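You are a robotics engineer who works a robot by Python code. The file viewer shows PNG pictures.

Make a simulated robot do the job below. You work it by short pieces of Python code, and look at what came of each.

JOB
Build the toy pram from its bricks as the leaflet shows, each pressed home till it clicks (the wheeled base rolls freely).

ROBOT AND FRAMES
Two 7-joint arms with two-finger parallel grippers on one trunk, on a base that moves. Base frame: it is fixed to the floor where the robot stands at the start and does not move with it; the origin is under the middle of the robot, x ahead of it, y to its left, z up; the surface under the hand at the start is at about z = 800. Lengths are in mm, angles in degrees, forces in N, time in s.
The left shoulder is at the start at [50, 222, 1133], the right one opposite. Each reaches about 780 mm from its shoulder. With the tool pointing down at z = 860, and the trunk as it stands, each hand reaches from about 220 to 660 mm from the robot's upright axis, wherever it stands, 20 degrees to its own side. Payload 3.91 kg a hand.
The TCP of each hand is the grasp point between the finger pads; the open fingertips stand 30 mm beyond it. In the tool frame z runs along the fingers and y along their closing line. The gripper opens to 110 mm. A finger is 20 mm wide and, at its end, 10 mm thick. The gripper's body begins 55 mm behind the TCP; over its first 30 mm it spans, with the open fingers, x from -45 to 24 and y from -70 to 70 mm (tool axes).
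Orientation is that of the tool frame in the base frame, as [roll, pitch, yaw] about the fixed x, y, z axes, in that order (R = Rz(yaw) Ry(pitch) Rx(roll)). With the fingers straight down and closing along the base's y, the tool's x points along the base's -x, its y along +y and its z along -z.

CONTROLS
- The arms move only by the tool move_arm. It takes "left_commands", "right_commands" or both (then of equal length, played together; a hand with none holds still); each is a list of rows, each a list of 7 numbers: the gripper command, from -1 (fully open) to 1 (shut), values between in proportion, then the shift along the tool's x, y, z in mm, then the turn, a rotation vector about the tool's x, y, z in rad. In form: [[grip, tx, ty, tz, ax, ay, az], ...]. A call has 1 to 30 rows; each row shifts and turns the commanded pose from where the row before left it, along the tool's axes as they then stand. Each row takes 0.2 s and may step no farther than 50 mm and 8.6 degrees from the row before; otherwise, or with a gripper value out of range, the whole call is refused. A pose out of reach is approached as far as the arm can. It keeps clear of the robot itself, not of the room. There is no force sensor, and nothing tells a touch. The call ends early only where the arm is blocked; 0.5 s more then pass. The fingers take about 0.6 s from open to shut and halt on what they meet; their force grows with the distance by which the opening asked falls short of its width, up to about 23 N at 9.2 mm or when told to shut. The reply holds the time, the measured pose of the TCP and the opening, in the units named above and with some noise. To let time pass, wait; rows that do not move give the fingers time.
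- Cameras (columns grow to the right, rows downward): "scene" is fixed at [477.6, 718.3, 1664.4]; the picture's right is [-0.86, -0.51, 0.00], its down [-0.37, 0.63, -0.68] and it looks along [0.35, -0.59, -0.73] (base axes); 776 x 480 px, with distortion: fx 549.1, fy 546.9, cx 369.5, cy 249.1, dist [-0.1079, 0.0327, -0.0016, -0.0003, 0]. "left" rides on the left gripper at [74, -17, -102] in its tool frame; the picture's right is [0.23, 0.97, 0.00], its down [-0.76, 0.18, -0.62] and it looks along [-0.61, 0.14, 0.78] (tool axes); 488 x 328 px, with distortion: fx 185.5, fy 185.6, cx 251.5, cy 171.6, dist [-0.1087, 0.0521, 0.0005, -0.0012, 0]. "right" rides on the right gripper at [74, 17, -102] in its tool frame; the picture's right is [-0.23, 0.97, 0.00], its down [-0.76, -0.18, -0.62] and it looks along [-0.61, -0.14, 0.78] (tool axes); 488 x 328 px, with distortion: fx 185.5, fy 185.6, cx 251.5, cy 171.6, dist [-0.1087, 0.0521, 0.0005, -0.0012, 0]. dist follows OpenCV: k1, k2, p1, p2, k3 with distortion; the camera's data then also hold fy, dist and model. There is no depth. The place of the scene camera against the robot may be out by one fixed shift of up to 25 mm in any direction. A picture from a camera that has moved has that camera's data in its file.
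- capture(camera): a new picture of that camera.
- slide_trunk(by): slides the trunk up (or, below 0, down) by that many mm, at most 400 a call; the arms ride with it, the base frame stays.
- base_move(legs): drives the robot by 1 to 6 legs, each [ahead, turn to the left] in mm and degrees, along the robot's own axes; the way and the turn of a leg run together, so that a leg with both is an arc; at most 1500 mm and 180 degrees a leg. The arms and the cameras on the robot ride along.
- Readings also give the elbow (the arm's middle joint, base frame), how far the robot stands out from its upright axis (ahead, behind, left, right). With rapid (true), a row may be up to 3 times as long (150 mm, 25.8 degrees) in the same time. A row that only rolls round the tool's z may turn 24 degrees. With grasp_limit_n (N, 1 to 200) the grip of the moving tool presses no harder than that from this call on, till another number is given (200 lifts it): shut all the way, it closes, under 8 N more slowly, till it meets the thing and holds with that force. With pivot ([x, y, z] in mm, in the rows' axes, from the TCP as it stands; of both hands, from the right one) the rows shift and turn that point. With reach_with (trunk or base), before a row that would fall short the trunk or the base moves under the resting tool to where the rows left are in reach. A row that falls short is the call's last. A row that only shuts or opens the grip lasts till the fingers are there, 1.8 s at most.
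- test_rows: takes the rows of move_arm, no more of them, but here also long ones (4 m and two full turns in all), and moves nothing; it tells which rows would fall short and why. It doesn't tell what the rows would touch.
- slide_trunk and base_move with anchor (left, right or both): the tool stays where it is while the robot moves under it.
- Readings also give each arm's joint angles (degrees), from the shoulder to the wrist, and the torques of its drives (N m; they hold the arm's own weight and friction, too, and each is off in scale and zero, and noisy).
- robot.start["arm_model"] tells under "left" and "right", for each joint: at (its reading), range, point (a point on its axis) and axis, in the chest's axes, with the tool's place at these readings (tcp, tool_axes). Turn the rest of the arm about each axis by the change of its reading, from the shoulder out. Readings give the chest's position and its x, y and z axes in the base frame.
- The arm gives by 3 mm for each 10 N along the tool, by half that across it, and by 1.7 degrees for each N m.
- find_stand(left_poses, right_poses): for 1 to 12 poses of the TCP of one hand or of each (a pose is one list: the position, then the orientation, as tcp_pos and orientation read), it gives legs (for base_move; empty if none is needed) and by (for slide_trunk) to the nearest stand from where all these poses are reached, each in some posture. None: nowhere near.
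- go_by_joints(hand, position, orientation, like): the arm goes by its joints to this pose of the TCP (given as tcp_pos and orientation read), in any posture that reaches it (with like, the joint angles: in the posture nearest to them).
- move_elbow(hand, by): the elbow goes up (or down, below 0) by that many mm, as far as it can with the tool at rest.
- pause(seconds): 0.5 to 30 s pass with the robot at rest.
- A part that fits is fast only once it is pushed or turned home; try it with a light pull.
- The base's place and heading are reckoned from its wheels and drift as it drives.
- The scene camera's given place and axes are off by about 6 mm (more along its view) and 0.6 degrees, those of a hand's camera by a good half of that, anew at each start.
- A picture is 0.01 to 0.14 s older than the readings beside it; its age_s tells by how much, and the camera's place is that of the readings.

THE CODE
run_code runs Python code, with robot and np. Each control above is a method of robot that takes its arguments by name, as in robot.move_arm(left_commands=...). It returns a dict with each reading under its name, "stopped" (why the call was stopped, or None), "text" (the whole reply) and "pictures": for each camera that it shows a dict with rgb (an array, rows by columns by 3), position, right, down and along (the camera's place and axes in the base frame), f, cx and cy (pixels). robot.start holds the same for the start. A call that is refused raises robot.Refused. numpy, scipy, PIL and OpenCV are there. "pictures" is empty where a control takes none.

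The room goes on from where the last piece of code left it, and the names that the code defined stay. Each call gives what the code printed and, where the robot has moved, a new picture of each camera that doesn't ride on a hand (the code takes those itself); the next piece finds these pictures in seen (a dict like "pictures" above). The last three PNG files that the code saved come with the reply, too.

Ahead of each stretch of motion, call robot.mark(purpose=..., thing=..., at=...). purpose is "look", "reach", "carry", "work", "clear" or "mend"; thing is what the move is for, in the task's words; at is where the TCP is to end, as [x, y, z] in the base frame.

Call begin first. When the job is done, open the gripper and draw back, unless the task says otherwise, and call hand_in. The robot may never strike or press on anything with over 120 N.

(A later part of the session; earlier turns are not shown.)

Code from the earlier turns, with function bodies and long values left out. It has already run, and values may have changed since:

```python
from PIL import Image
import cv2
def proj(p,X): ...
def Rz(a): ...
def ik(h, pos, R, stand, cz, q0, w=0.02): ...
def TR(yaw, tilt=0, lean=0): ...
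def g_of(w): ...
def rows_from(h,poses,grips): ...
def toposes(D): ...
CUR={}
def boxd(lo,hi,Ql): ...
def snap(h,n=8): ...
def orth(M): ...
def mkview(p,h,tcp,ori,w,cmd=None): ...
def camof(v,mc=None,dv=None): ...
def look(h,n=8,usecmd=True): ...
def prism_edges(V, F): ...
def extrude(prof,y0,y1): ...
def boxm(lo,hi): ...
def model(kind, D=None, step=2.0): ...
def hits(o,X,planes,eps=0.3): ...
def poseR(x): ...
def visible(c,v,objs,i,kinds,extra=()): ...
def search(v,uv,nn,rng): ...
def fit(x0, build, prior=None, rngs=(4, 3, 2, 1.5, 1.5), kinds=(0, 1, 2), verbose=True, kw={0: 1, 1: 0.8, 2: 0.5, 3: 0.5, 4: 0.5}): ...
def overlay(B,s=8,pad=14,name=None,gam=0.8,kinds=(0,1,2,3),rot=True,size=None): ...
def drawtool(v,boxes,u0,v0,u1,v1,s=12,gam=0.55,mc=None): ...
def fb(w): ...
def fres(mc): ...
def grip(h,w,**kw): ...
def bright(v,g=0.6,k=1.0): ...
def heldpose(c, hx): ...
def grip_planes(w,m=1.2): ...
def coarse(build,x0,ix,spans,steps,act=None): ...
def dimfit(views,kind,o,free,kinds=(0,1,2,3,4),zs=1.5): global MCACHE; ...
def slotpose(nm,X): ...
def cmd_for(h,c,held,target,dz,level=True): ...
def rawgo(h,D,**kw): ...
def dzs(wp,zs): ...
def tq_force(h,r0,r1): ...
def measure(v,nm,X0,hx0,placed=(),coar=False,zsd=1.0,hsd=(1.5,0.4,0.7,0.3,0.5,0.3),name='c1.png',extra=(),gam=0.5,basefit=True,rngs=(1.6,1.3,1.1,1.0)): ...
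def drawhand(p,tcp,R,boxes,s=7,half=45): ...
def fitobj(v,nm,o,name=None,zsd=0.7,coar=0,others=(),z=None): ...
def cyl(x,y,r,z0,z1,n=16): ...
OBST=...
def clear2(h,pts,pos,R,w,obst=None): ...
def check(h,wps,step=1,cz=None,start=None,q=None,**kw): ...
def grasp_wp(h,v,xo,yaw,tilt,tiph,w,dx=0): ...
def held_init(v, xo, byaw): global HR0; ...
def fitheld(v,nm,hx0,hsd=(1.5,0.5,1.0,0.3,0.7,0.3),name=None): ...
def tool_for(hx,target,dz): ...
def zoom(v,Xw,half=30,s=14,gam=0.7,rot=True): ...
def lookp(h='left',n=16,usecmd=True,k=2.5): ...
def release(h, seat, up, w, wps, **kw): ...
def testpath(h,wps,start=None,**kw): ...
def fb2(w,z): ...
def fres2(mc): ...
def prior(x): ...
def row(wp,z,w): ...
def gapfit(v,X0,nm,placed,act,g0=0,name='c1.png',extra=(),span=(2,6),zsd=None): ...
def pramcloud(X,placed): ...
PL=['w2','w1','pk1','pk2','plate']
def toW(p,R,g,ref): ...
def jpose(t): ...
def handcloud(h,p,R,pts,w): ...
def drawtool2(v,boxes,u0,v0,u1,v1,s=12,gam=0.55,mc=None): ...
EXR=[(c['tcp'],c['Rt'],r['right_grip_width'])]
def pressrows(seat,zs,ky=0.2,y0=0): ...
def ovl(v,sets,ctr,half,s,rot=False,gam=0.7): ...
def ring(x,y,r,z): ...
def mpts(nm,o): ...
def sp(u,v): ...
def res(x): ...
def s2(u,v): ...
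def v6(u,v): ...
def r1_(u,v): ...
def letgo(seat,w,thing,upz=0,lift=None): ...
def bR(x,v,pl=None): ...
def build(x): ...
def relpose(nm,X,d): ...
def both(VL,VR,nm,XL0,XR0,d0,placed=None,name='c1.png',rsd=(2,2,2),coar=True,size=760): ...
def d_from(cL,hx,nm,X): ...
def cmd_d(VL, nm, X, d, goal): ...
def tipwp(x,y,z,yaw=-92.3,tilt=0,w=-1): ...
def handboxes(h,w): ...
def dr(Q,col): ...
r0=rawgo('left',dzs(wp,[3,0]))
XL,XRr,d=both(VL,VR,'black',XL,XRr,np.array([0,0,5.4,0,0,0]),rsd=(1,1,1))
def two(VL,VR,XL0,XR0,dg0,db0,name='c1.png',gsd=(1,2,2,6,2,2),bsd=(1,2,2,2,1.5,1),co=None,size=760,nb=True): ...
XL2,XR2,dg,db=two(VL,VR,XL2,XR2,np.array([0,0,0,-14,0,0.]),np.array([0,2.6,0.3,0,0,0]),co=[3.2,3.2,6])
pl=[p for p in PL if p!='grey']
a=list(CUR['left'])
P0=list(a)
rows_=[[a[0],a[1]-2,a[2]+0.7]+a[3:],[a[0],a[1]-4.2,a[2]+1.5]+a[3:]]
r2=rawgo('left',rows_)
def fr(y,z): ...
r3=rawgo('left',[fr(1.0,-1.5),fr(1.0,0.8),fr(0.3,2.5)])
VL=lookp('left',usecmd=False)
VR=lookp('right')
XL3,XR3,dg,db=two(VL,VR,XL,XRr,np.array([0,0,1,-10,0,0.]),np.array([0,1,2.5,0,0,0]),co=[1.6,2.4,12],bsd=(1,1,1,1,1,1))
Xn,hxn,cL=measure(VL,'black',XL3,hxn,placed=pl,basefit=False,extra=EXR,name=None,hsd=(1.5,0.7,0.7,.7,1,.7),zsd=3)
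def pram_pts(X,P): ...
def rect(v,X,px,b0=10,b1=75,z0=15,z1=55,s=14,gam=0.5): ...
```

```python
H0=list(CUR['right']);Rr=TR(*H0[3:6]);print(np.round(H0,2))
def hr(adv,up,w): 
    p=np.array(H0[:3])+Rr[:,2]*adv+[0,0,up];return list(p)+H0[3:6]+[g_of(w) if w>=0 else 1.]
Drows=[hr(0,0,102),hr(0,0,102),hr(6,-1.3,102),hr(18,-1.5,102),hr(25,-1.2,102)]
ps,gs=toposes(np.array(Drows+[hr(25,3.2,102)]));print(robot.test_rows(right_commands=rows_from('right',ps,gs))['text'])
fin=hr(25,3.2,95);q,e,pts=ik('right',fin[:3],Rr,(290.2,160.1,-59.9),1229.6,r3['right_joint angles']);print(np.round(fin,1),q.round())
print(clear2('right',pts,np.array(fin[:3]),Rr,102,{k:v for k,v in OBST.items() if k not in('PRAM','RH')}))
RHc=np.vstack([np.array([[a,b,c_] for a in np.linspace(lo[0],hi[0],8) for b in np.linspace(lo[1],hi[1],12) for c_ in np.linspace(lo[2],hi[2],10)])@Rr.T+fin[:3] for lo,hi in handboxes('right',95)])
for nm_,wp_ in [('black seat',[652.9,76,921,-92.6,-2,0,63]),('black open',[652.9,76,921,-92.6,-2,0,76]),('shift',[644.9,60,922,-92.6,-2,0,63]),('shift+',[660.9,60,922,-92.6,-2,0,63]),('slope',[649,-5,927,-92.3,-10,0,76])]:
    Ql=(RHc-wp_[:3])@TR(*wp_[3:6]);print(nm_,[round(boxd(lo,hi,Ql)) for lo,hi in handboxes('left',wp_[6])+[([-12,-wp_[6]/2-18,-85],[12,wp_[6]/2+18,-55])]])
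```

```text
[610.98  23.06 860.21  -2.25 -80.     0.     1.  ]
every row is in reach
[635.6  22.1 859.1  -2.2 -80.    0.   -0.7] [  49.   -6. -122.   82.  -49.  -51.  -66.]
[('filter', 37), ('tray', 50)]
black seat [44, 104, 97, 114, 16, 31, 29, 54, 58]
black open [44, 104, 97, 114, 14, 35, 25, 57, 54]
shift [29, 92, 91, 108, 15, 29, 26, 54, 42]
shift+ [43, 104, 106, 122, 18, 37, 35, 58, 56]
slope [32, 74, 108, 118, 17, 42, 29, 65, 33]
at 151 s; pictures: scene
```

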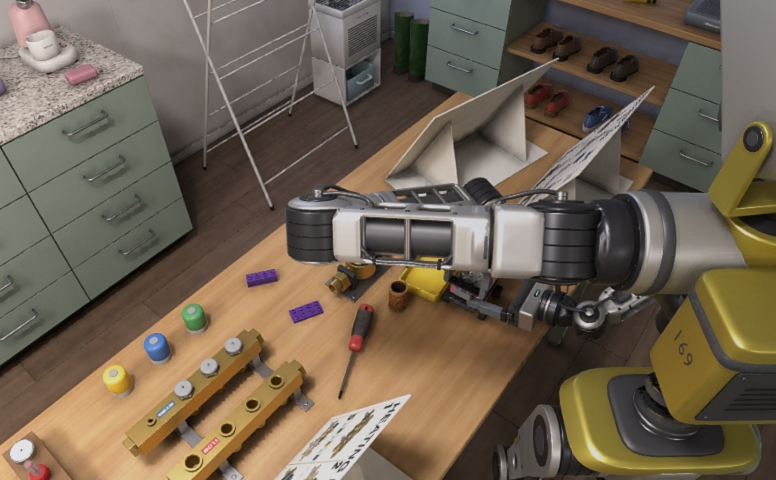

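```python
robot.mark(purpose='mend',thing='pram (prop the grey brick\'s overhang with a finger)',at=[float(x) for x in hr(28,3.2,95)[:3]])
rr=rawgo('right',[hr(0,0,102),hr(0,0,102),hr(6,-1.3,102),hr(20,-1.5,102),hr(28,-1.2,102)])
VL=lookp('left',usecmd=False);VR=lookp('right');print(VR['raw'][0])
XL3,XR3,dg,db=two(VL,VR,XL3,XR3,dg,db,co=[1.6,2.4,8],bsd=(1,1,1,1,1,1))
Image.fromarray(np.vstack([rect(VR,XR3,51),rect(VL,XL3,51)])).save('a.png')
Image.fromarray(np.hstack([zoom(VR,pram_pts(XR3,[50,20,42]),40,9,0.45,rot=False),zoom(VL,pram_pts(XL3,[50,10,45]),40,9,0.45)])).save('b.png')
cr=camof(VR);print('grey near edge (flush) in tool',(pram_pts(XR3,[48,16,40.1])-cr['tcp'])@cr['Rt'],'centre',(pram_pts(XR3,[0,0,30.5])-cr['tcp'])@cr['Rt'])
```

```text
cmd [638.5  22.  854.1  -2.2 -80.    0. ] meas [639.0, 20.3, 854.7] [179.0, -79.8, -1.5] w 102.2 tq [8.8, -4.99, 4.43, 3.19, -0.39, -0.45, -0.07]
[[640.75  19.7  853.94]
 [639.    20.3  854.7 ]
 [638.53  21.98 854.15]]
coarse [(9079, [650.3, 20.6]), (8989, [650.3, 21.3]), (8302, [649.6, 20.6])]
coarse [(10645, [649.6, 19.9, 830.7]), (10415, [650.3, 19.9, 830.0]), (9758, [649.6, 20.6, 830.7])]
coarse [(1624, [0.7, 0.9, -6.6]), (1558, [-0.1, 0.9, -8.6]), (1457, [1.5, 0.9, -4.6])]
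coarse [(4349, [0.1, 3.8]), (3927, [-0.5, 4.4]), (3855, [0.7, 3.2])]
fit n 2059 mad 0.39
L [650.15  20.81 828.55  87.54] R [650.31  20.27 830.07  87.45] 
grey [-0.25  0.04  1.16 -8.11  0.35  0.21] [0.23 0.29 0.21 0.73 0.49 0.49] 
black [ 0.4  -0.43  4.25 -2.07  0.21 -0.14] [0.21 0.17 0.16 0.54 0.34 0.35]
grey near edge (flush) in tool [ 14.92 -48.06  -7.73] centre [ 8.13 -0.05  9.61]
at 152 s; pictures: scene, c1.png, a.png, b.png
```

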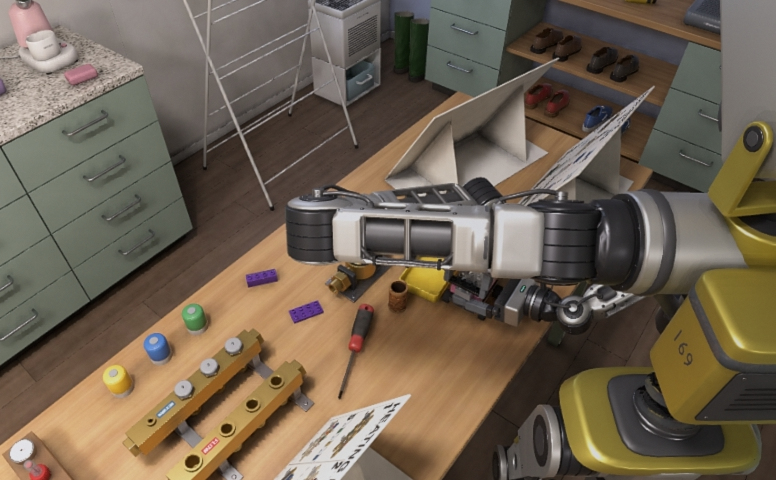

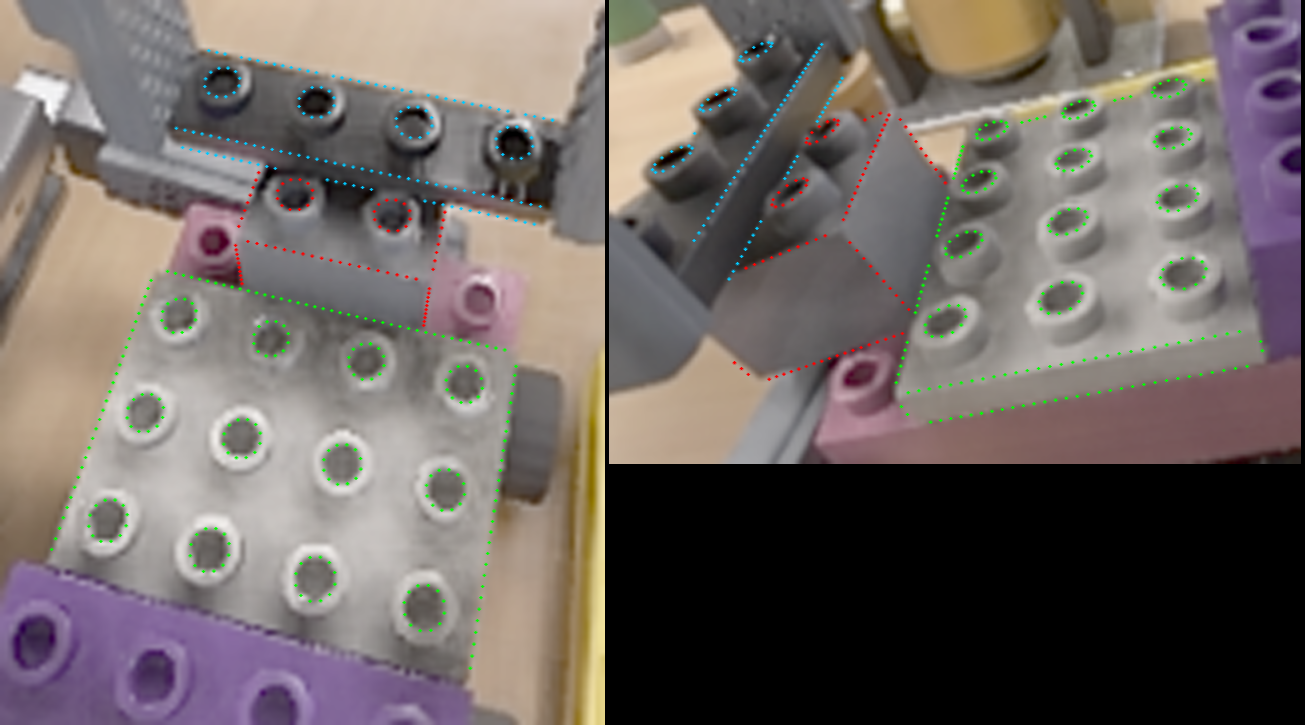

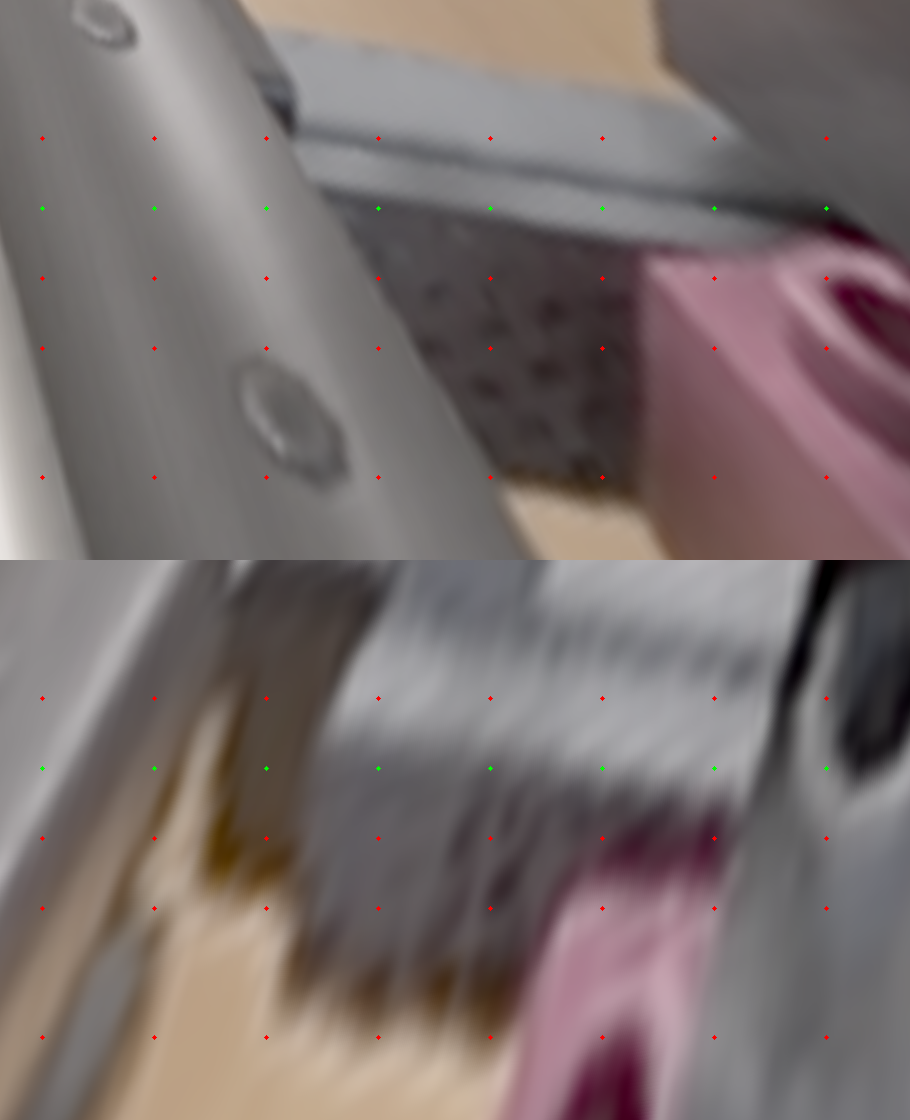

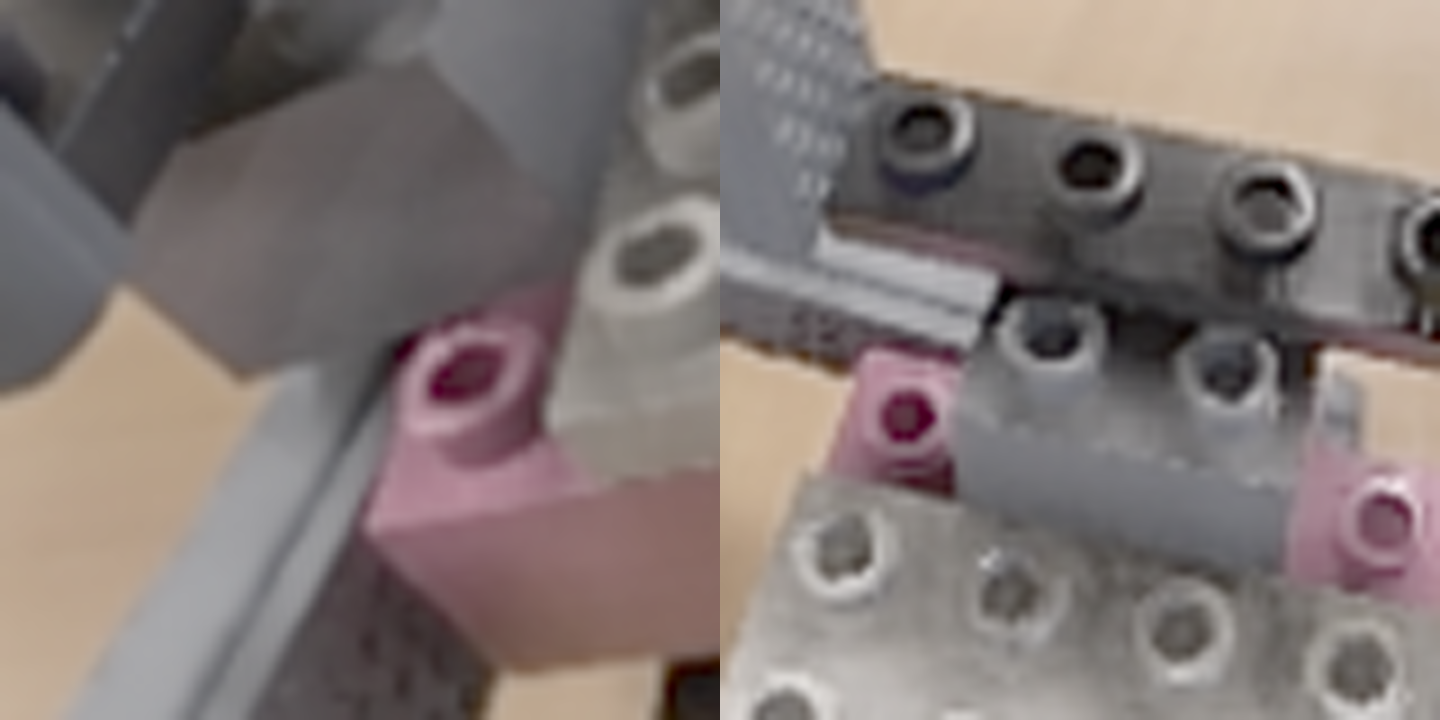

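```python
rr=rawgo('right',[hr(28,1.2,102),hr(28,3.0,102),hr(28,3.0,102)])
rr=grip('right',-1);print(rr['right_grip_width'],rr['right_tcp_pos'])
VL=lookp('left',usecmd=False);VR=lookp('right');print(VR['raw'][0])
XL3,XR3,dg,db=two(VL,VR,XL3,XR3,dg,db,co=[1.6,2.4,8],bsd=(1,1,1,1,1,1))
Image.fromarray(np.vstack([rect(VR,XR3,48),rect(VL,XL3,48)])).save('a.png')
Image.fromarray(np.hstack([zoom(VR,pram_pts(XR3,[50,20,42]),40,9,0.45,rot=False),zoom(VL,pram_pts(XL3,[50,10,45]),40,9,0.45)])).save('b.png')
cr=camof(VR);print('grey near edge (flush) in tool',(pram_pts(XR3,[48,16,40.1])-cr['tcp'])@cr['Rt'],'centre',(pram_pts(XR3,[0,0,30.5])-cr['tcp'])@cr['Rt'])
EXR=[(cr['tcp'],cr['Rt'],95.1)]
```

```text
cmd [638.5  22.  858.3  -2.2 -80.    0. ] meas [640.0, 20.5, 857.0] [178.9, -79.8, -1.2] w 102.2 tq [9.64, -4.47, 4.9, 3.28, -0.52, -0.48, 0.01]
95.3 [639.8, 20.7, 857.4]
[[640.73  22.03 857.89]
 [639.8   20.7  857.4 ]
 [638.53  21.98 858.35]]
coarse [(9187, [650.2, 21.1]), (8852, [650.2, 21.8]), (7765, [649.5, 21.1])]
coarse [(10704, [650.3, 20.6, 830.1]), (9992, [651.0, 20.6, 829.4]), (9631, [649.6, 20.6, 830.8])]
coarse [(1783, [0.0, 2.0, -6.1]), (1754, [0.8, 2.0, -4.1]), (1708, [-0.8, 1.2, -8.1])]
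coarse [(4012, [-0.4, 4.2]), (3661, [-1.0, 4.8]), (3660, [-0.4, 3.6])]
fit n 2015 mad 0.42
L [650.16  21.25 828.66  87.39] R [650.87  20.74 829.56  87.16] 
grey [-0.33  0.14  1.39 -6.62  0.52  0.89] [0.24 0.32 0.22 0.8  0.52 0.52] 
black [ 0.4  -0.97  4.47 -2.55  0.29  0.05] [0.22 0.18 0.18 0.56 0.4  0.37]
grey near edge (flush) in tool [ 11.08 -47.69  -6.49] centre [ 4.11  0.37 10.65]
at 154 s; pictures: scene, c1.png, a.png, b.png
```

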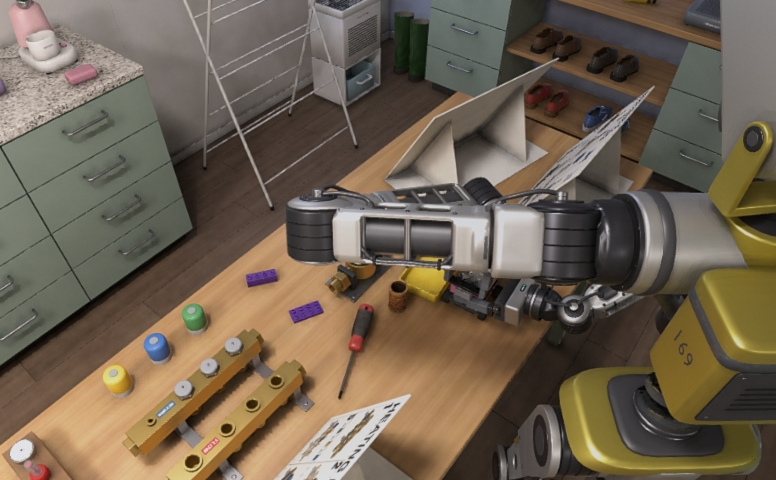

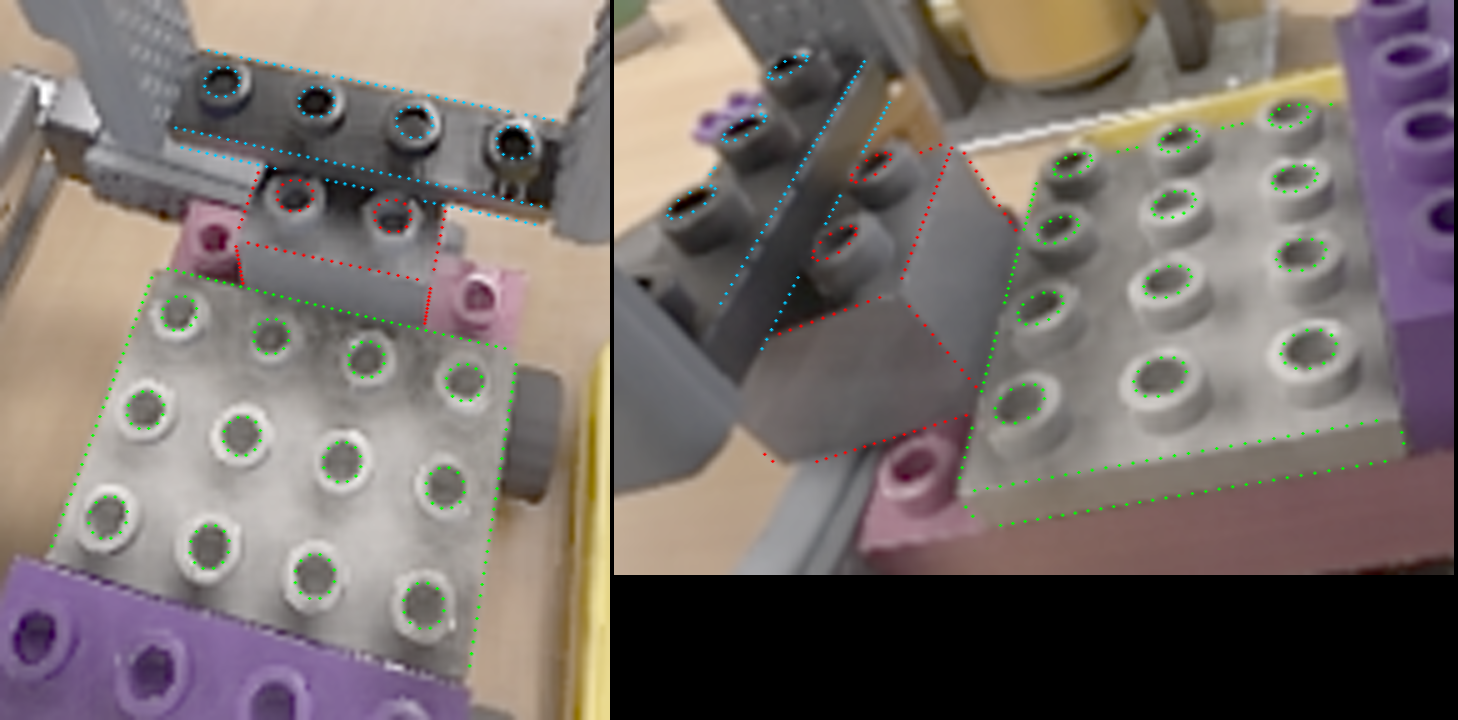

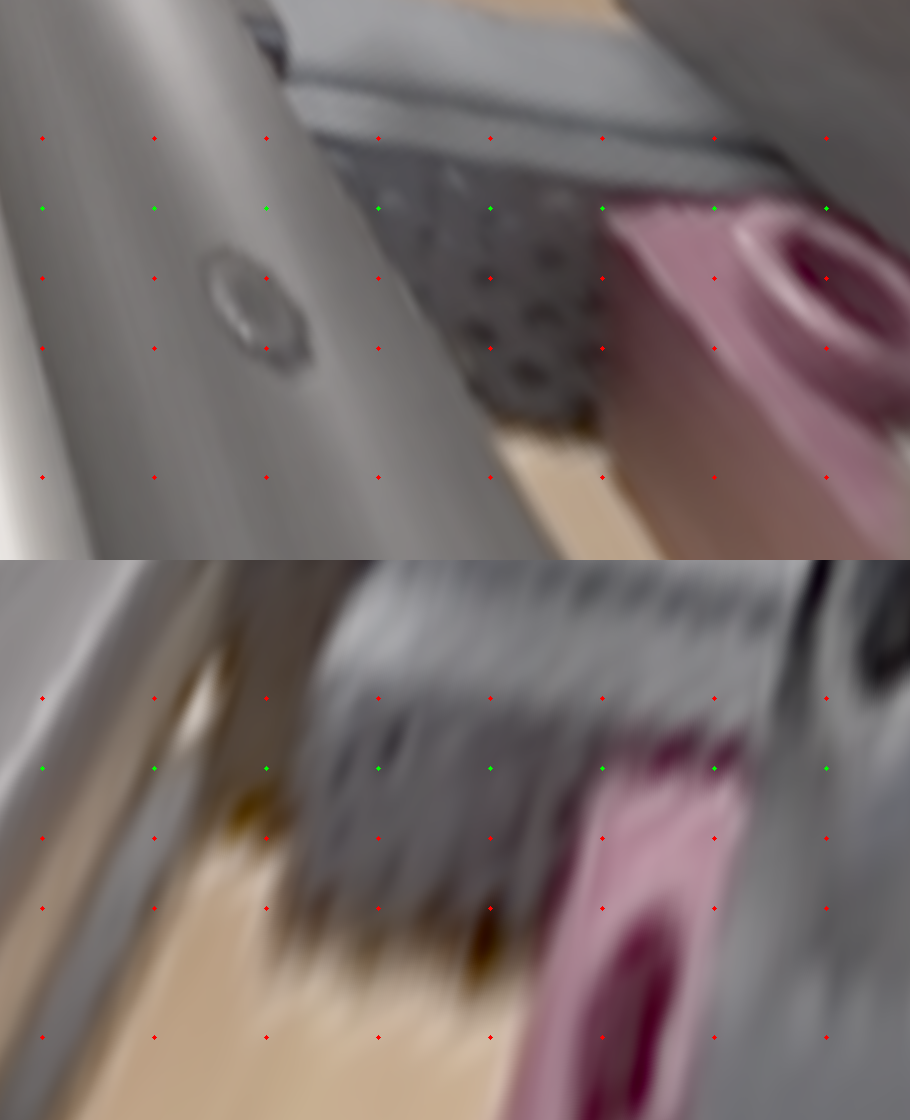

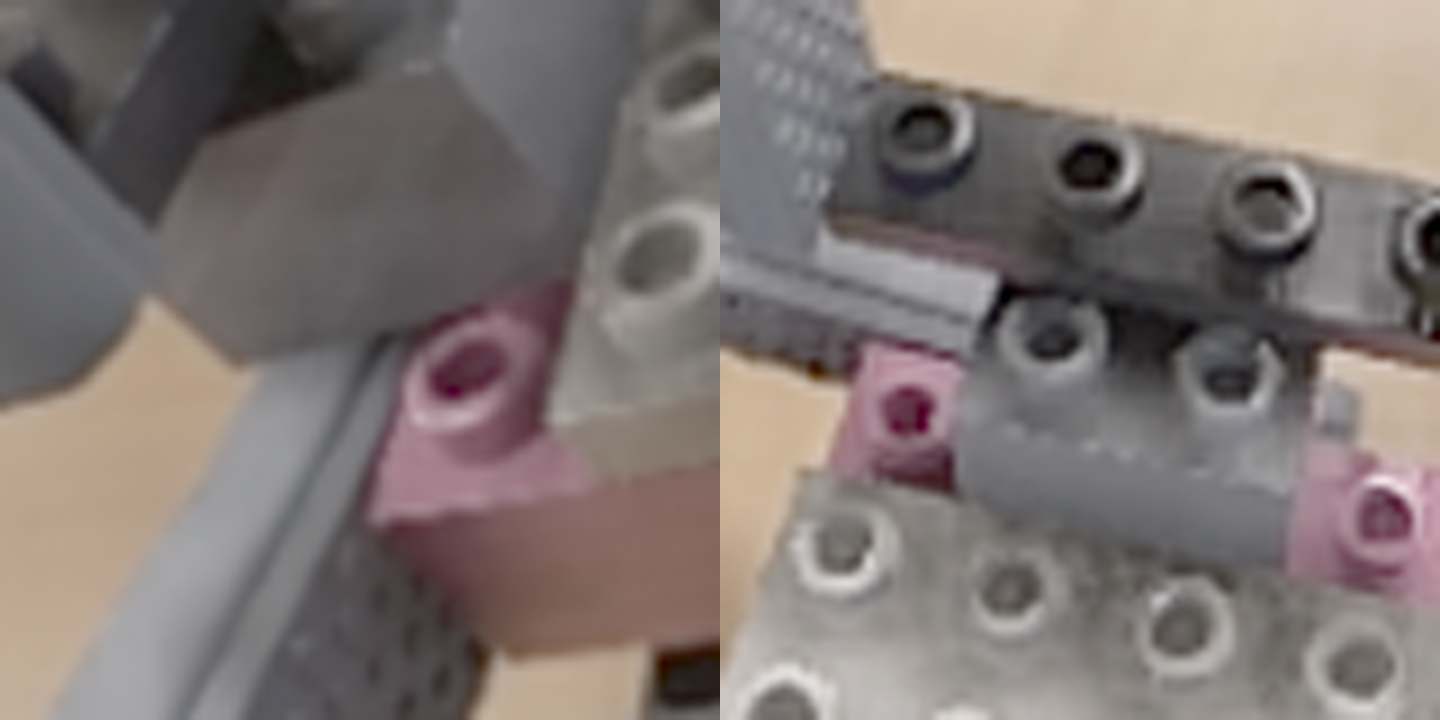

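```python
def fr2(x,y,z): # offsets of the black plate from its slot (pram axes approx), free position
    d=Rz(-2.5)@[x,y,0];return [P0[0]-0.3+d[0],P0[1]+0.9+d[1],P0[2]+3.6+z]+P0[3:]
robot.mark(purpose='mend',thing='grey 2x2 brick (press it home again)',at=[float(x) for x in fr2(8,-16,4)[:3]])
r0=rawgo('left',[fr2(0,0.3,9.5),fr2(5,-8,11),fr2(8,-14.3,9.5)])
VL=lookp('left',usecmd=False);VR=lookp('right')
XL3,XR3,dg,db=two(VL,VR,XL3,XR3,dg,np.array([8,-14.5,9.5,-2,0,0]),co=[1.6,1.6,6],bsd=(1.5,1,1,1,1,1))
Image.fromarray(np.hstack([zoom(VR,pram_pts(XR3,[45,0,55]),50,7,0.45,rot=False),zoom(VL,pram_pts(XL3,[45,0,55]),50,7,0.45)])).save('b.png')
```

```text
cmd [659.9  64.2 930.2 -92.6  -2.1  -0. ] meas [660.5, 62.5, 929.8] [-179.7, -2.0, -92.7] w 63.0 tq [4.71, 3.44, 4.14, 2.28, -0.08, -0.05, 0.04]
coarse [(10499, [650.3, 20.9]), (8849, [649.6, 20.9]), (8587, [650.3, 21.6])]
coarse [(10055, [650.9, 20.3, 829.6]), (10006, [650.2, 20.3, 830.3]), (9888, [650.9, 21.0, 829.6])]
coarse [(1812, [-0.7, 1.4, -8.6]), (1808, [0.1, -0.2, -8.6]), (1756, [-0.7, -0.2, -10.6])]
coarse [(3651, [-15.7, 11.9]), (3517, [-15.1, 11.3]), (3318, [-16.3, 12.5])]
fit n 2063 mad 0.4
L [650.    21.03 827.61  87.45] R [650.95  20.67 829.46  87.1 ] 
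grey [-0.15 -0.47  0.89 -8.56  0.97  1.25] [0.26 0.25 0.27 0.6  0.82 0.66] 
black [  7.97 -15.25  11.45  -2.07  -0.29  -0.24] [0.23 0.17 0.17 0.59 0.4  0.36]
at 155 s; pictures: scene, c1.png, b.png
```

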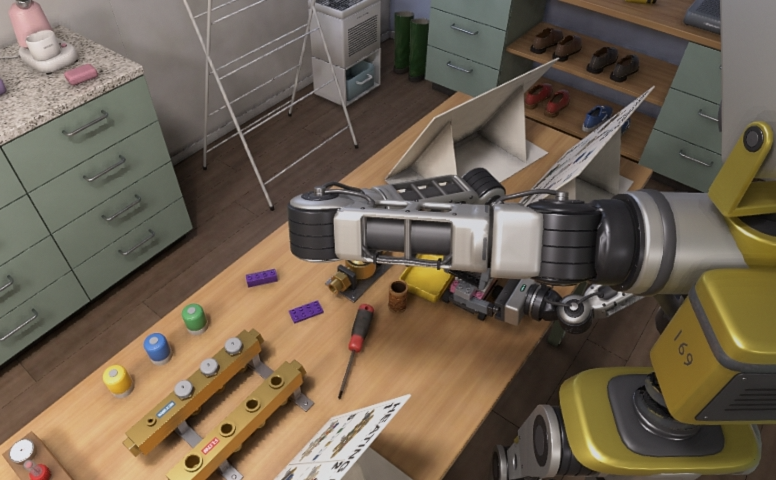

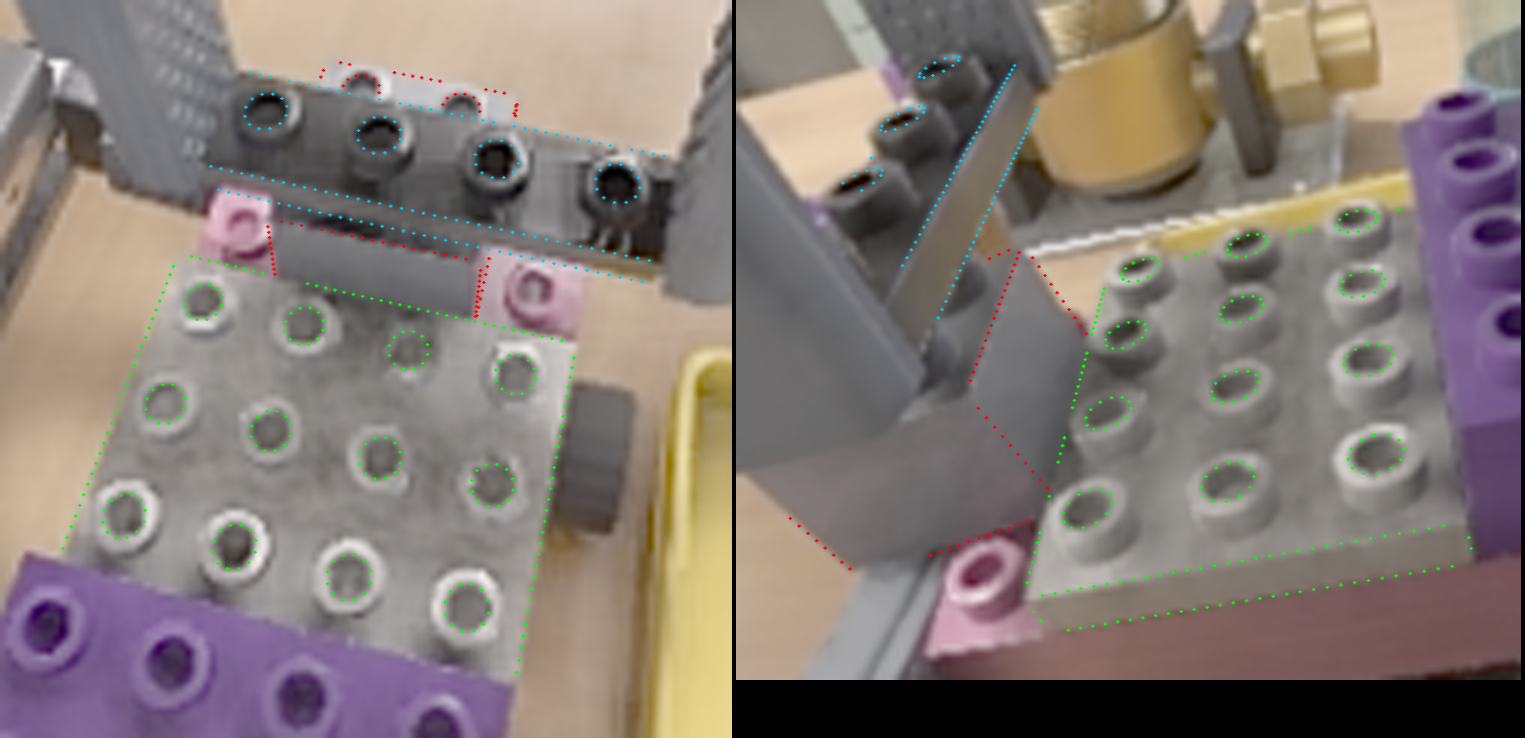

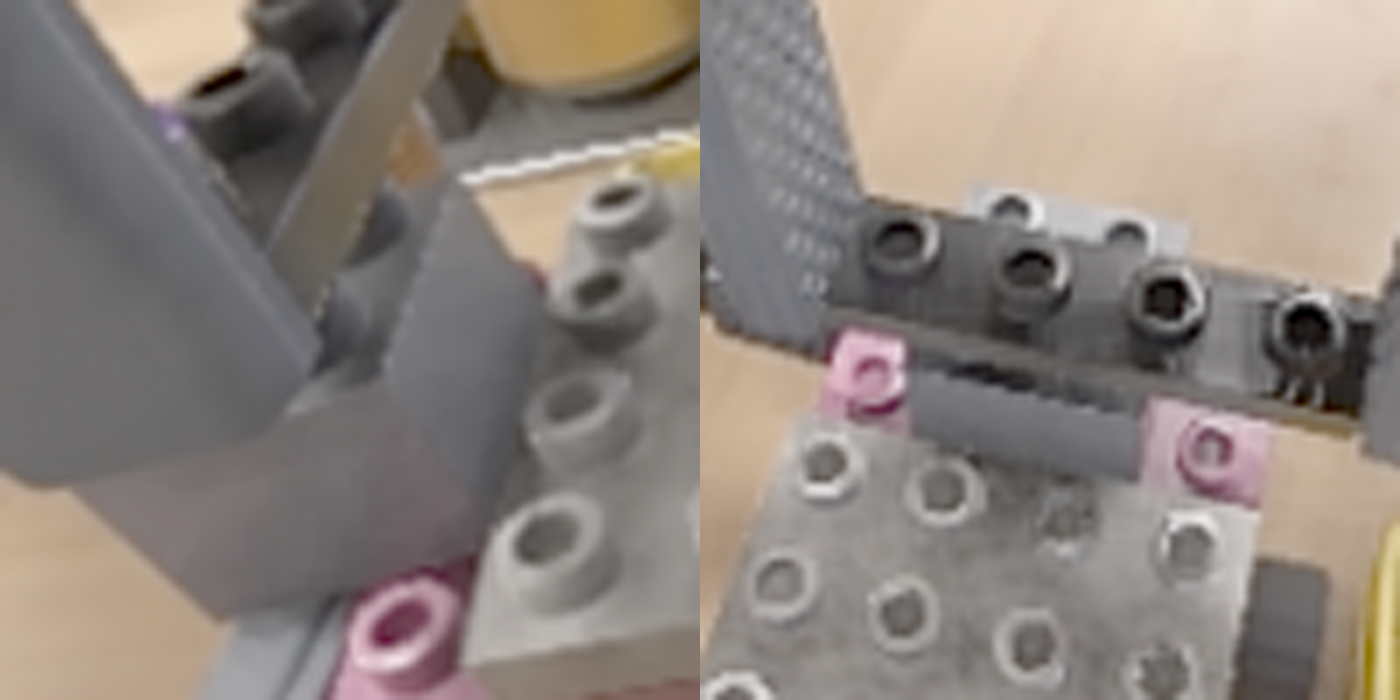

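```python
r1=rawgo('left',[fr2(8,-13.3,5.5),fr2(8,-14.3,2.5),fr2(8,-15.2,-0.5),fr2(8,-15.4,-3.5)])
print('F left',tq_force('left',r0,r1).round(1),'F right',tq_force('right',r0,r1).round(1),r1['right_tcp_pos'],r1['right_orientation'])
VL=lookp('left',usecmd=False);VR=lookp('right')
XL3,XR3,dg,db=two(VL,VR,XL3,XR3,np.array([0,0,0.5,-3,0,0.]),np.array([8,-16,3,-2,0,0]),co=[1.6,1.6,6],bsd=(1.5,1,1,2,1,1))
Image.fromarray(np.hstack([zoom(VR,pram_pts(XR3,[45,0,55]),50,7,0.45,rot=False),zoom(VL,pram_pts(XL3,[45,0,55]),50,7,0.45)])).save('b.png')
```

```text
cmd [659.9  63.1 917.2 -92.6  -2.1  -0. ] meas [659.5, 59.2, 925.1] [-179.9, -2.3, -92.8] w 63.0 tq [1.72, 3.44, 1.71, -0.46, -0.23, -0.05, 0.03]
F left [  2.1  -1.2 -15.8] F right [-0.6  1.2  0.4] [639.7, 20.2, 857.4] [177.0, -79.8, 0.0]
coarse [(9400, [649.4, 20.6]), (8178, [650.1, 20.6]), (7967, [649.4, 21.3])]
coarse [(9777, [650.9, 19.6, 829.5]), (9719, [649.5, 19.6, 830.2]), (9449, [650.2, 19.6, 830.2])]
coarse [(1851, [1.6, -1.1, -1.0]), (1773, [1.6, 0.5, 1.0]), (1761, [1.6, -0.3, -1.0])]
coarse [(3275, [-16.0, 4.2]), (3198, [-16.0, 4.8]), (3140, [-15.4, 3.6])]
fit n 2043 mad 0.41
L [649.79  20.52 828.86  87.47] R [650.65  19.84 829.46  86.91] 
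grey [ 0.07  0.26 -0.3  -1.2   0.58  0.5 ] [0.26 0.24 0.3  0.61 0.85 0.58] 
black [  7.09 -16.47   4.44  -1.83  -0.08  -0.33] [0.23 0.18 0.19 0.68 0.48 0.39]
at 156 s; pictures: scene, c1.png, b.png
```

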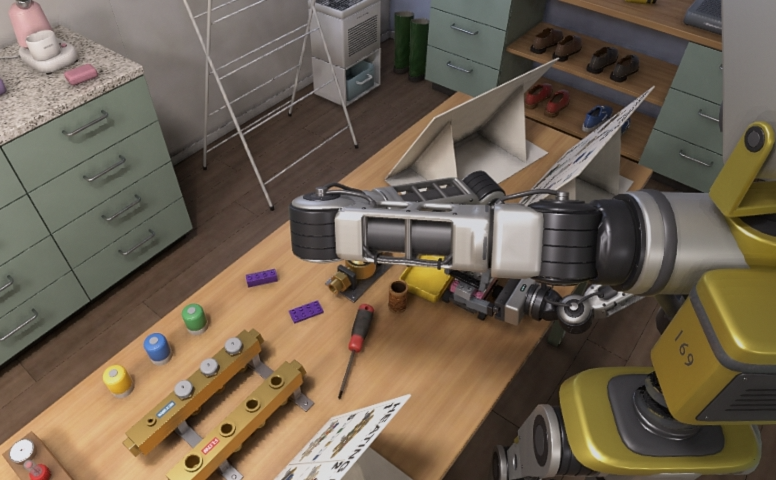

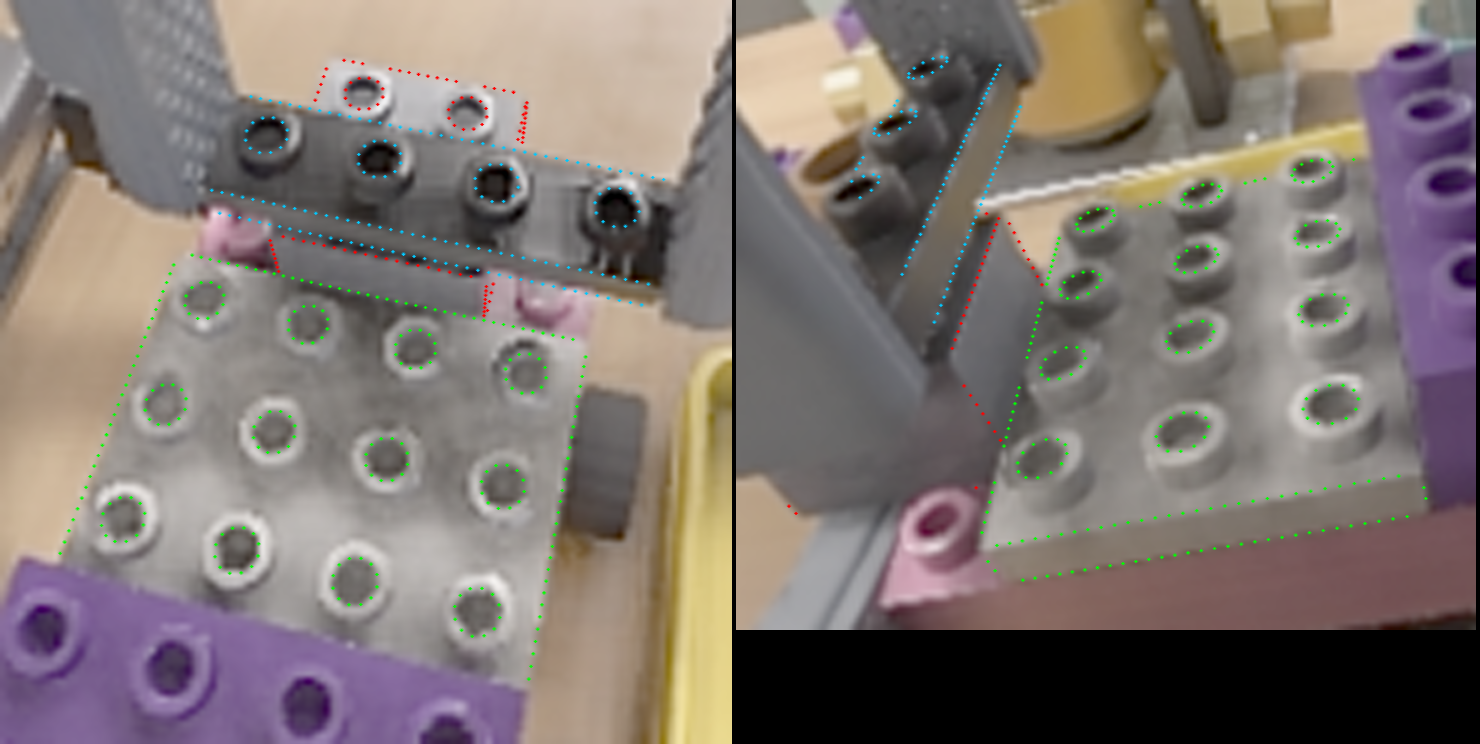

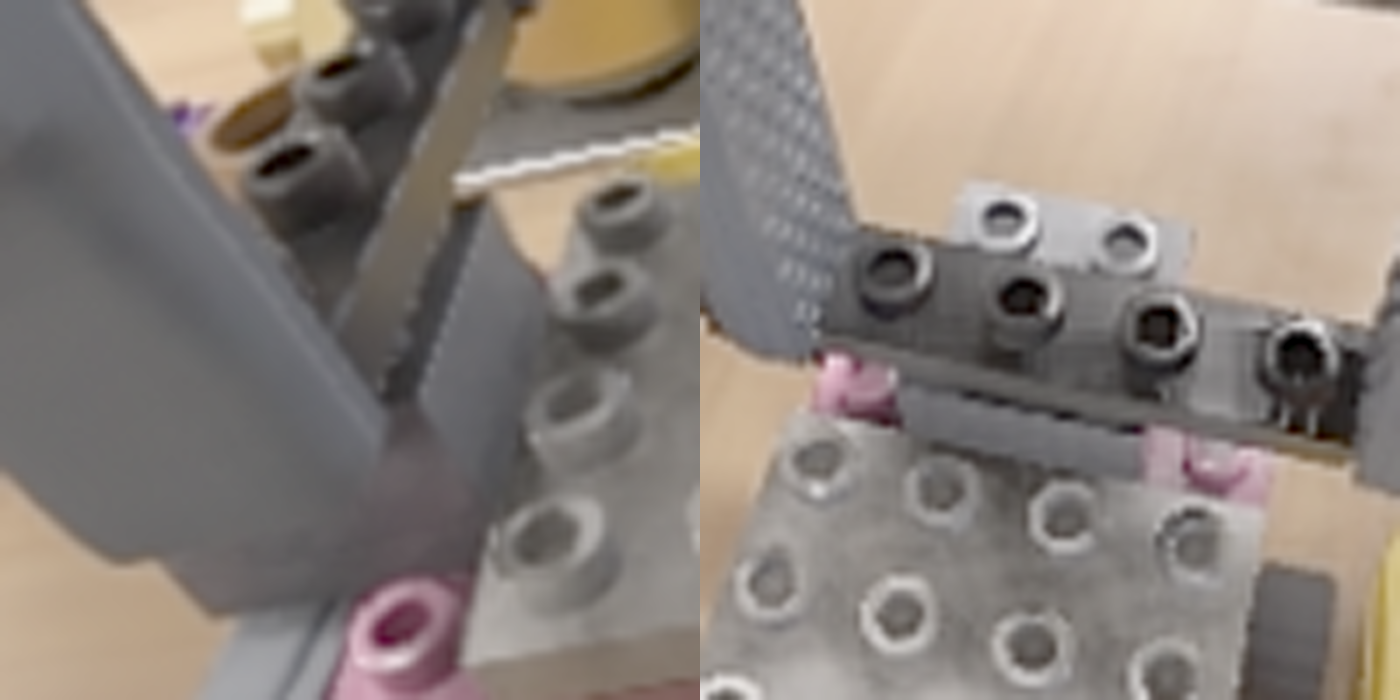

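```python
robot.mark(purpose='carry',thing='black 1x4 plate',at=[float(x) for x in fr2(0,0.8,5)[:3]])
r0=rawgo('left',[fr2(8,-15.4,3),fr2(7,-14,8.5),fr2(2,-3,8),fr2(0.2,0.9,5.0)])
VL=lookp('left',usecmd=False);VR=lookp('right')
XL3,XR3,dg,db=two(VL,VR,XL3,XR3,np.array([0,0,0,0,0,0.]),np.array([0,0,6.5,-2,0,0]),co=[1.6,1.6,6],bsd=(1.5,1,1,2,1,1))
Image.fromarray(np.hstack([zoom(VR,pram_pts(XR3,[50,0,55]),50,7,0.45,rot=False),zoom(VL,pram_pts(XL3,[50,0,55]),50,7,0.45)])).save('b.png')
Xn,hxn,cL=measure(VL,'black',XL3,hxn,placed=PL,basefit=False,extra=EXR,name=None,hsd=(1.5,0.7,0.7,.7,1,.7),zsd=3);print(d_from(cL,hxn,'black',Xn))
```

```text
cmd [652.8  79.7 925.7 -92.6  -2.1  -0. ] meas [653.7, 75.8, 927.9] [-179.9, -2.0, -92.8] w 63.0 tq [5.0, 4.85, 3.88, 2.75, 0.09, 0.04, -0.1]
coarse [(10103, [650.6, 20.8]), (8602, [651.3, 20.8]), (7803, [650.6, 21.5])]
coarse [(10044, [649.9, 20.1, 830.2]), (9596, [649.9, 20.8, 830.2]), (9536, [651.3, 20.1, 829.5])]
coarse [(1732, [0.8, 0.8, 2.0]), (1724, [-0.8, -0.8, -4.0]), (1684, [0.0, 0.8, 0.0])]
coarse [(3563, [0.0, 7.1]), (3454, [-1.2, 7.7]), (3431, [-0.6, 7.1])]
fit n 2004 mad 0.4
L [650.82  20.77 828.63  87.39] R [650.83  20.51 829.57  87.15] 
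grey [-0.02 -0.02  0.27 -0.86  0.09  0.05] [0.21 0.28 0.19 0.64 0.47 0.51] 
black [ 0.77 -0.59  7.25 -2.69  0.01 -0.11] [0.21 0.18 0.17 0.68 0.38 0.36]
fit n 931 mad 0.35
pram [650.85  20.79 828.83  87.41] [0.06 0.05 0.22 0.08] held [-2.24  0.76 34.76 -0.17  2.36 -0.13] [0.37 0.24 0.58 0.59 0.72 0.39]
[ 0.33  0.7   4.81 -1.88  0.16 -0.05]
at 157 s; pictures: scene, c1.png, b.png
```

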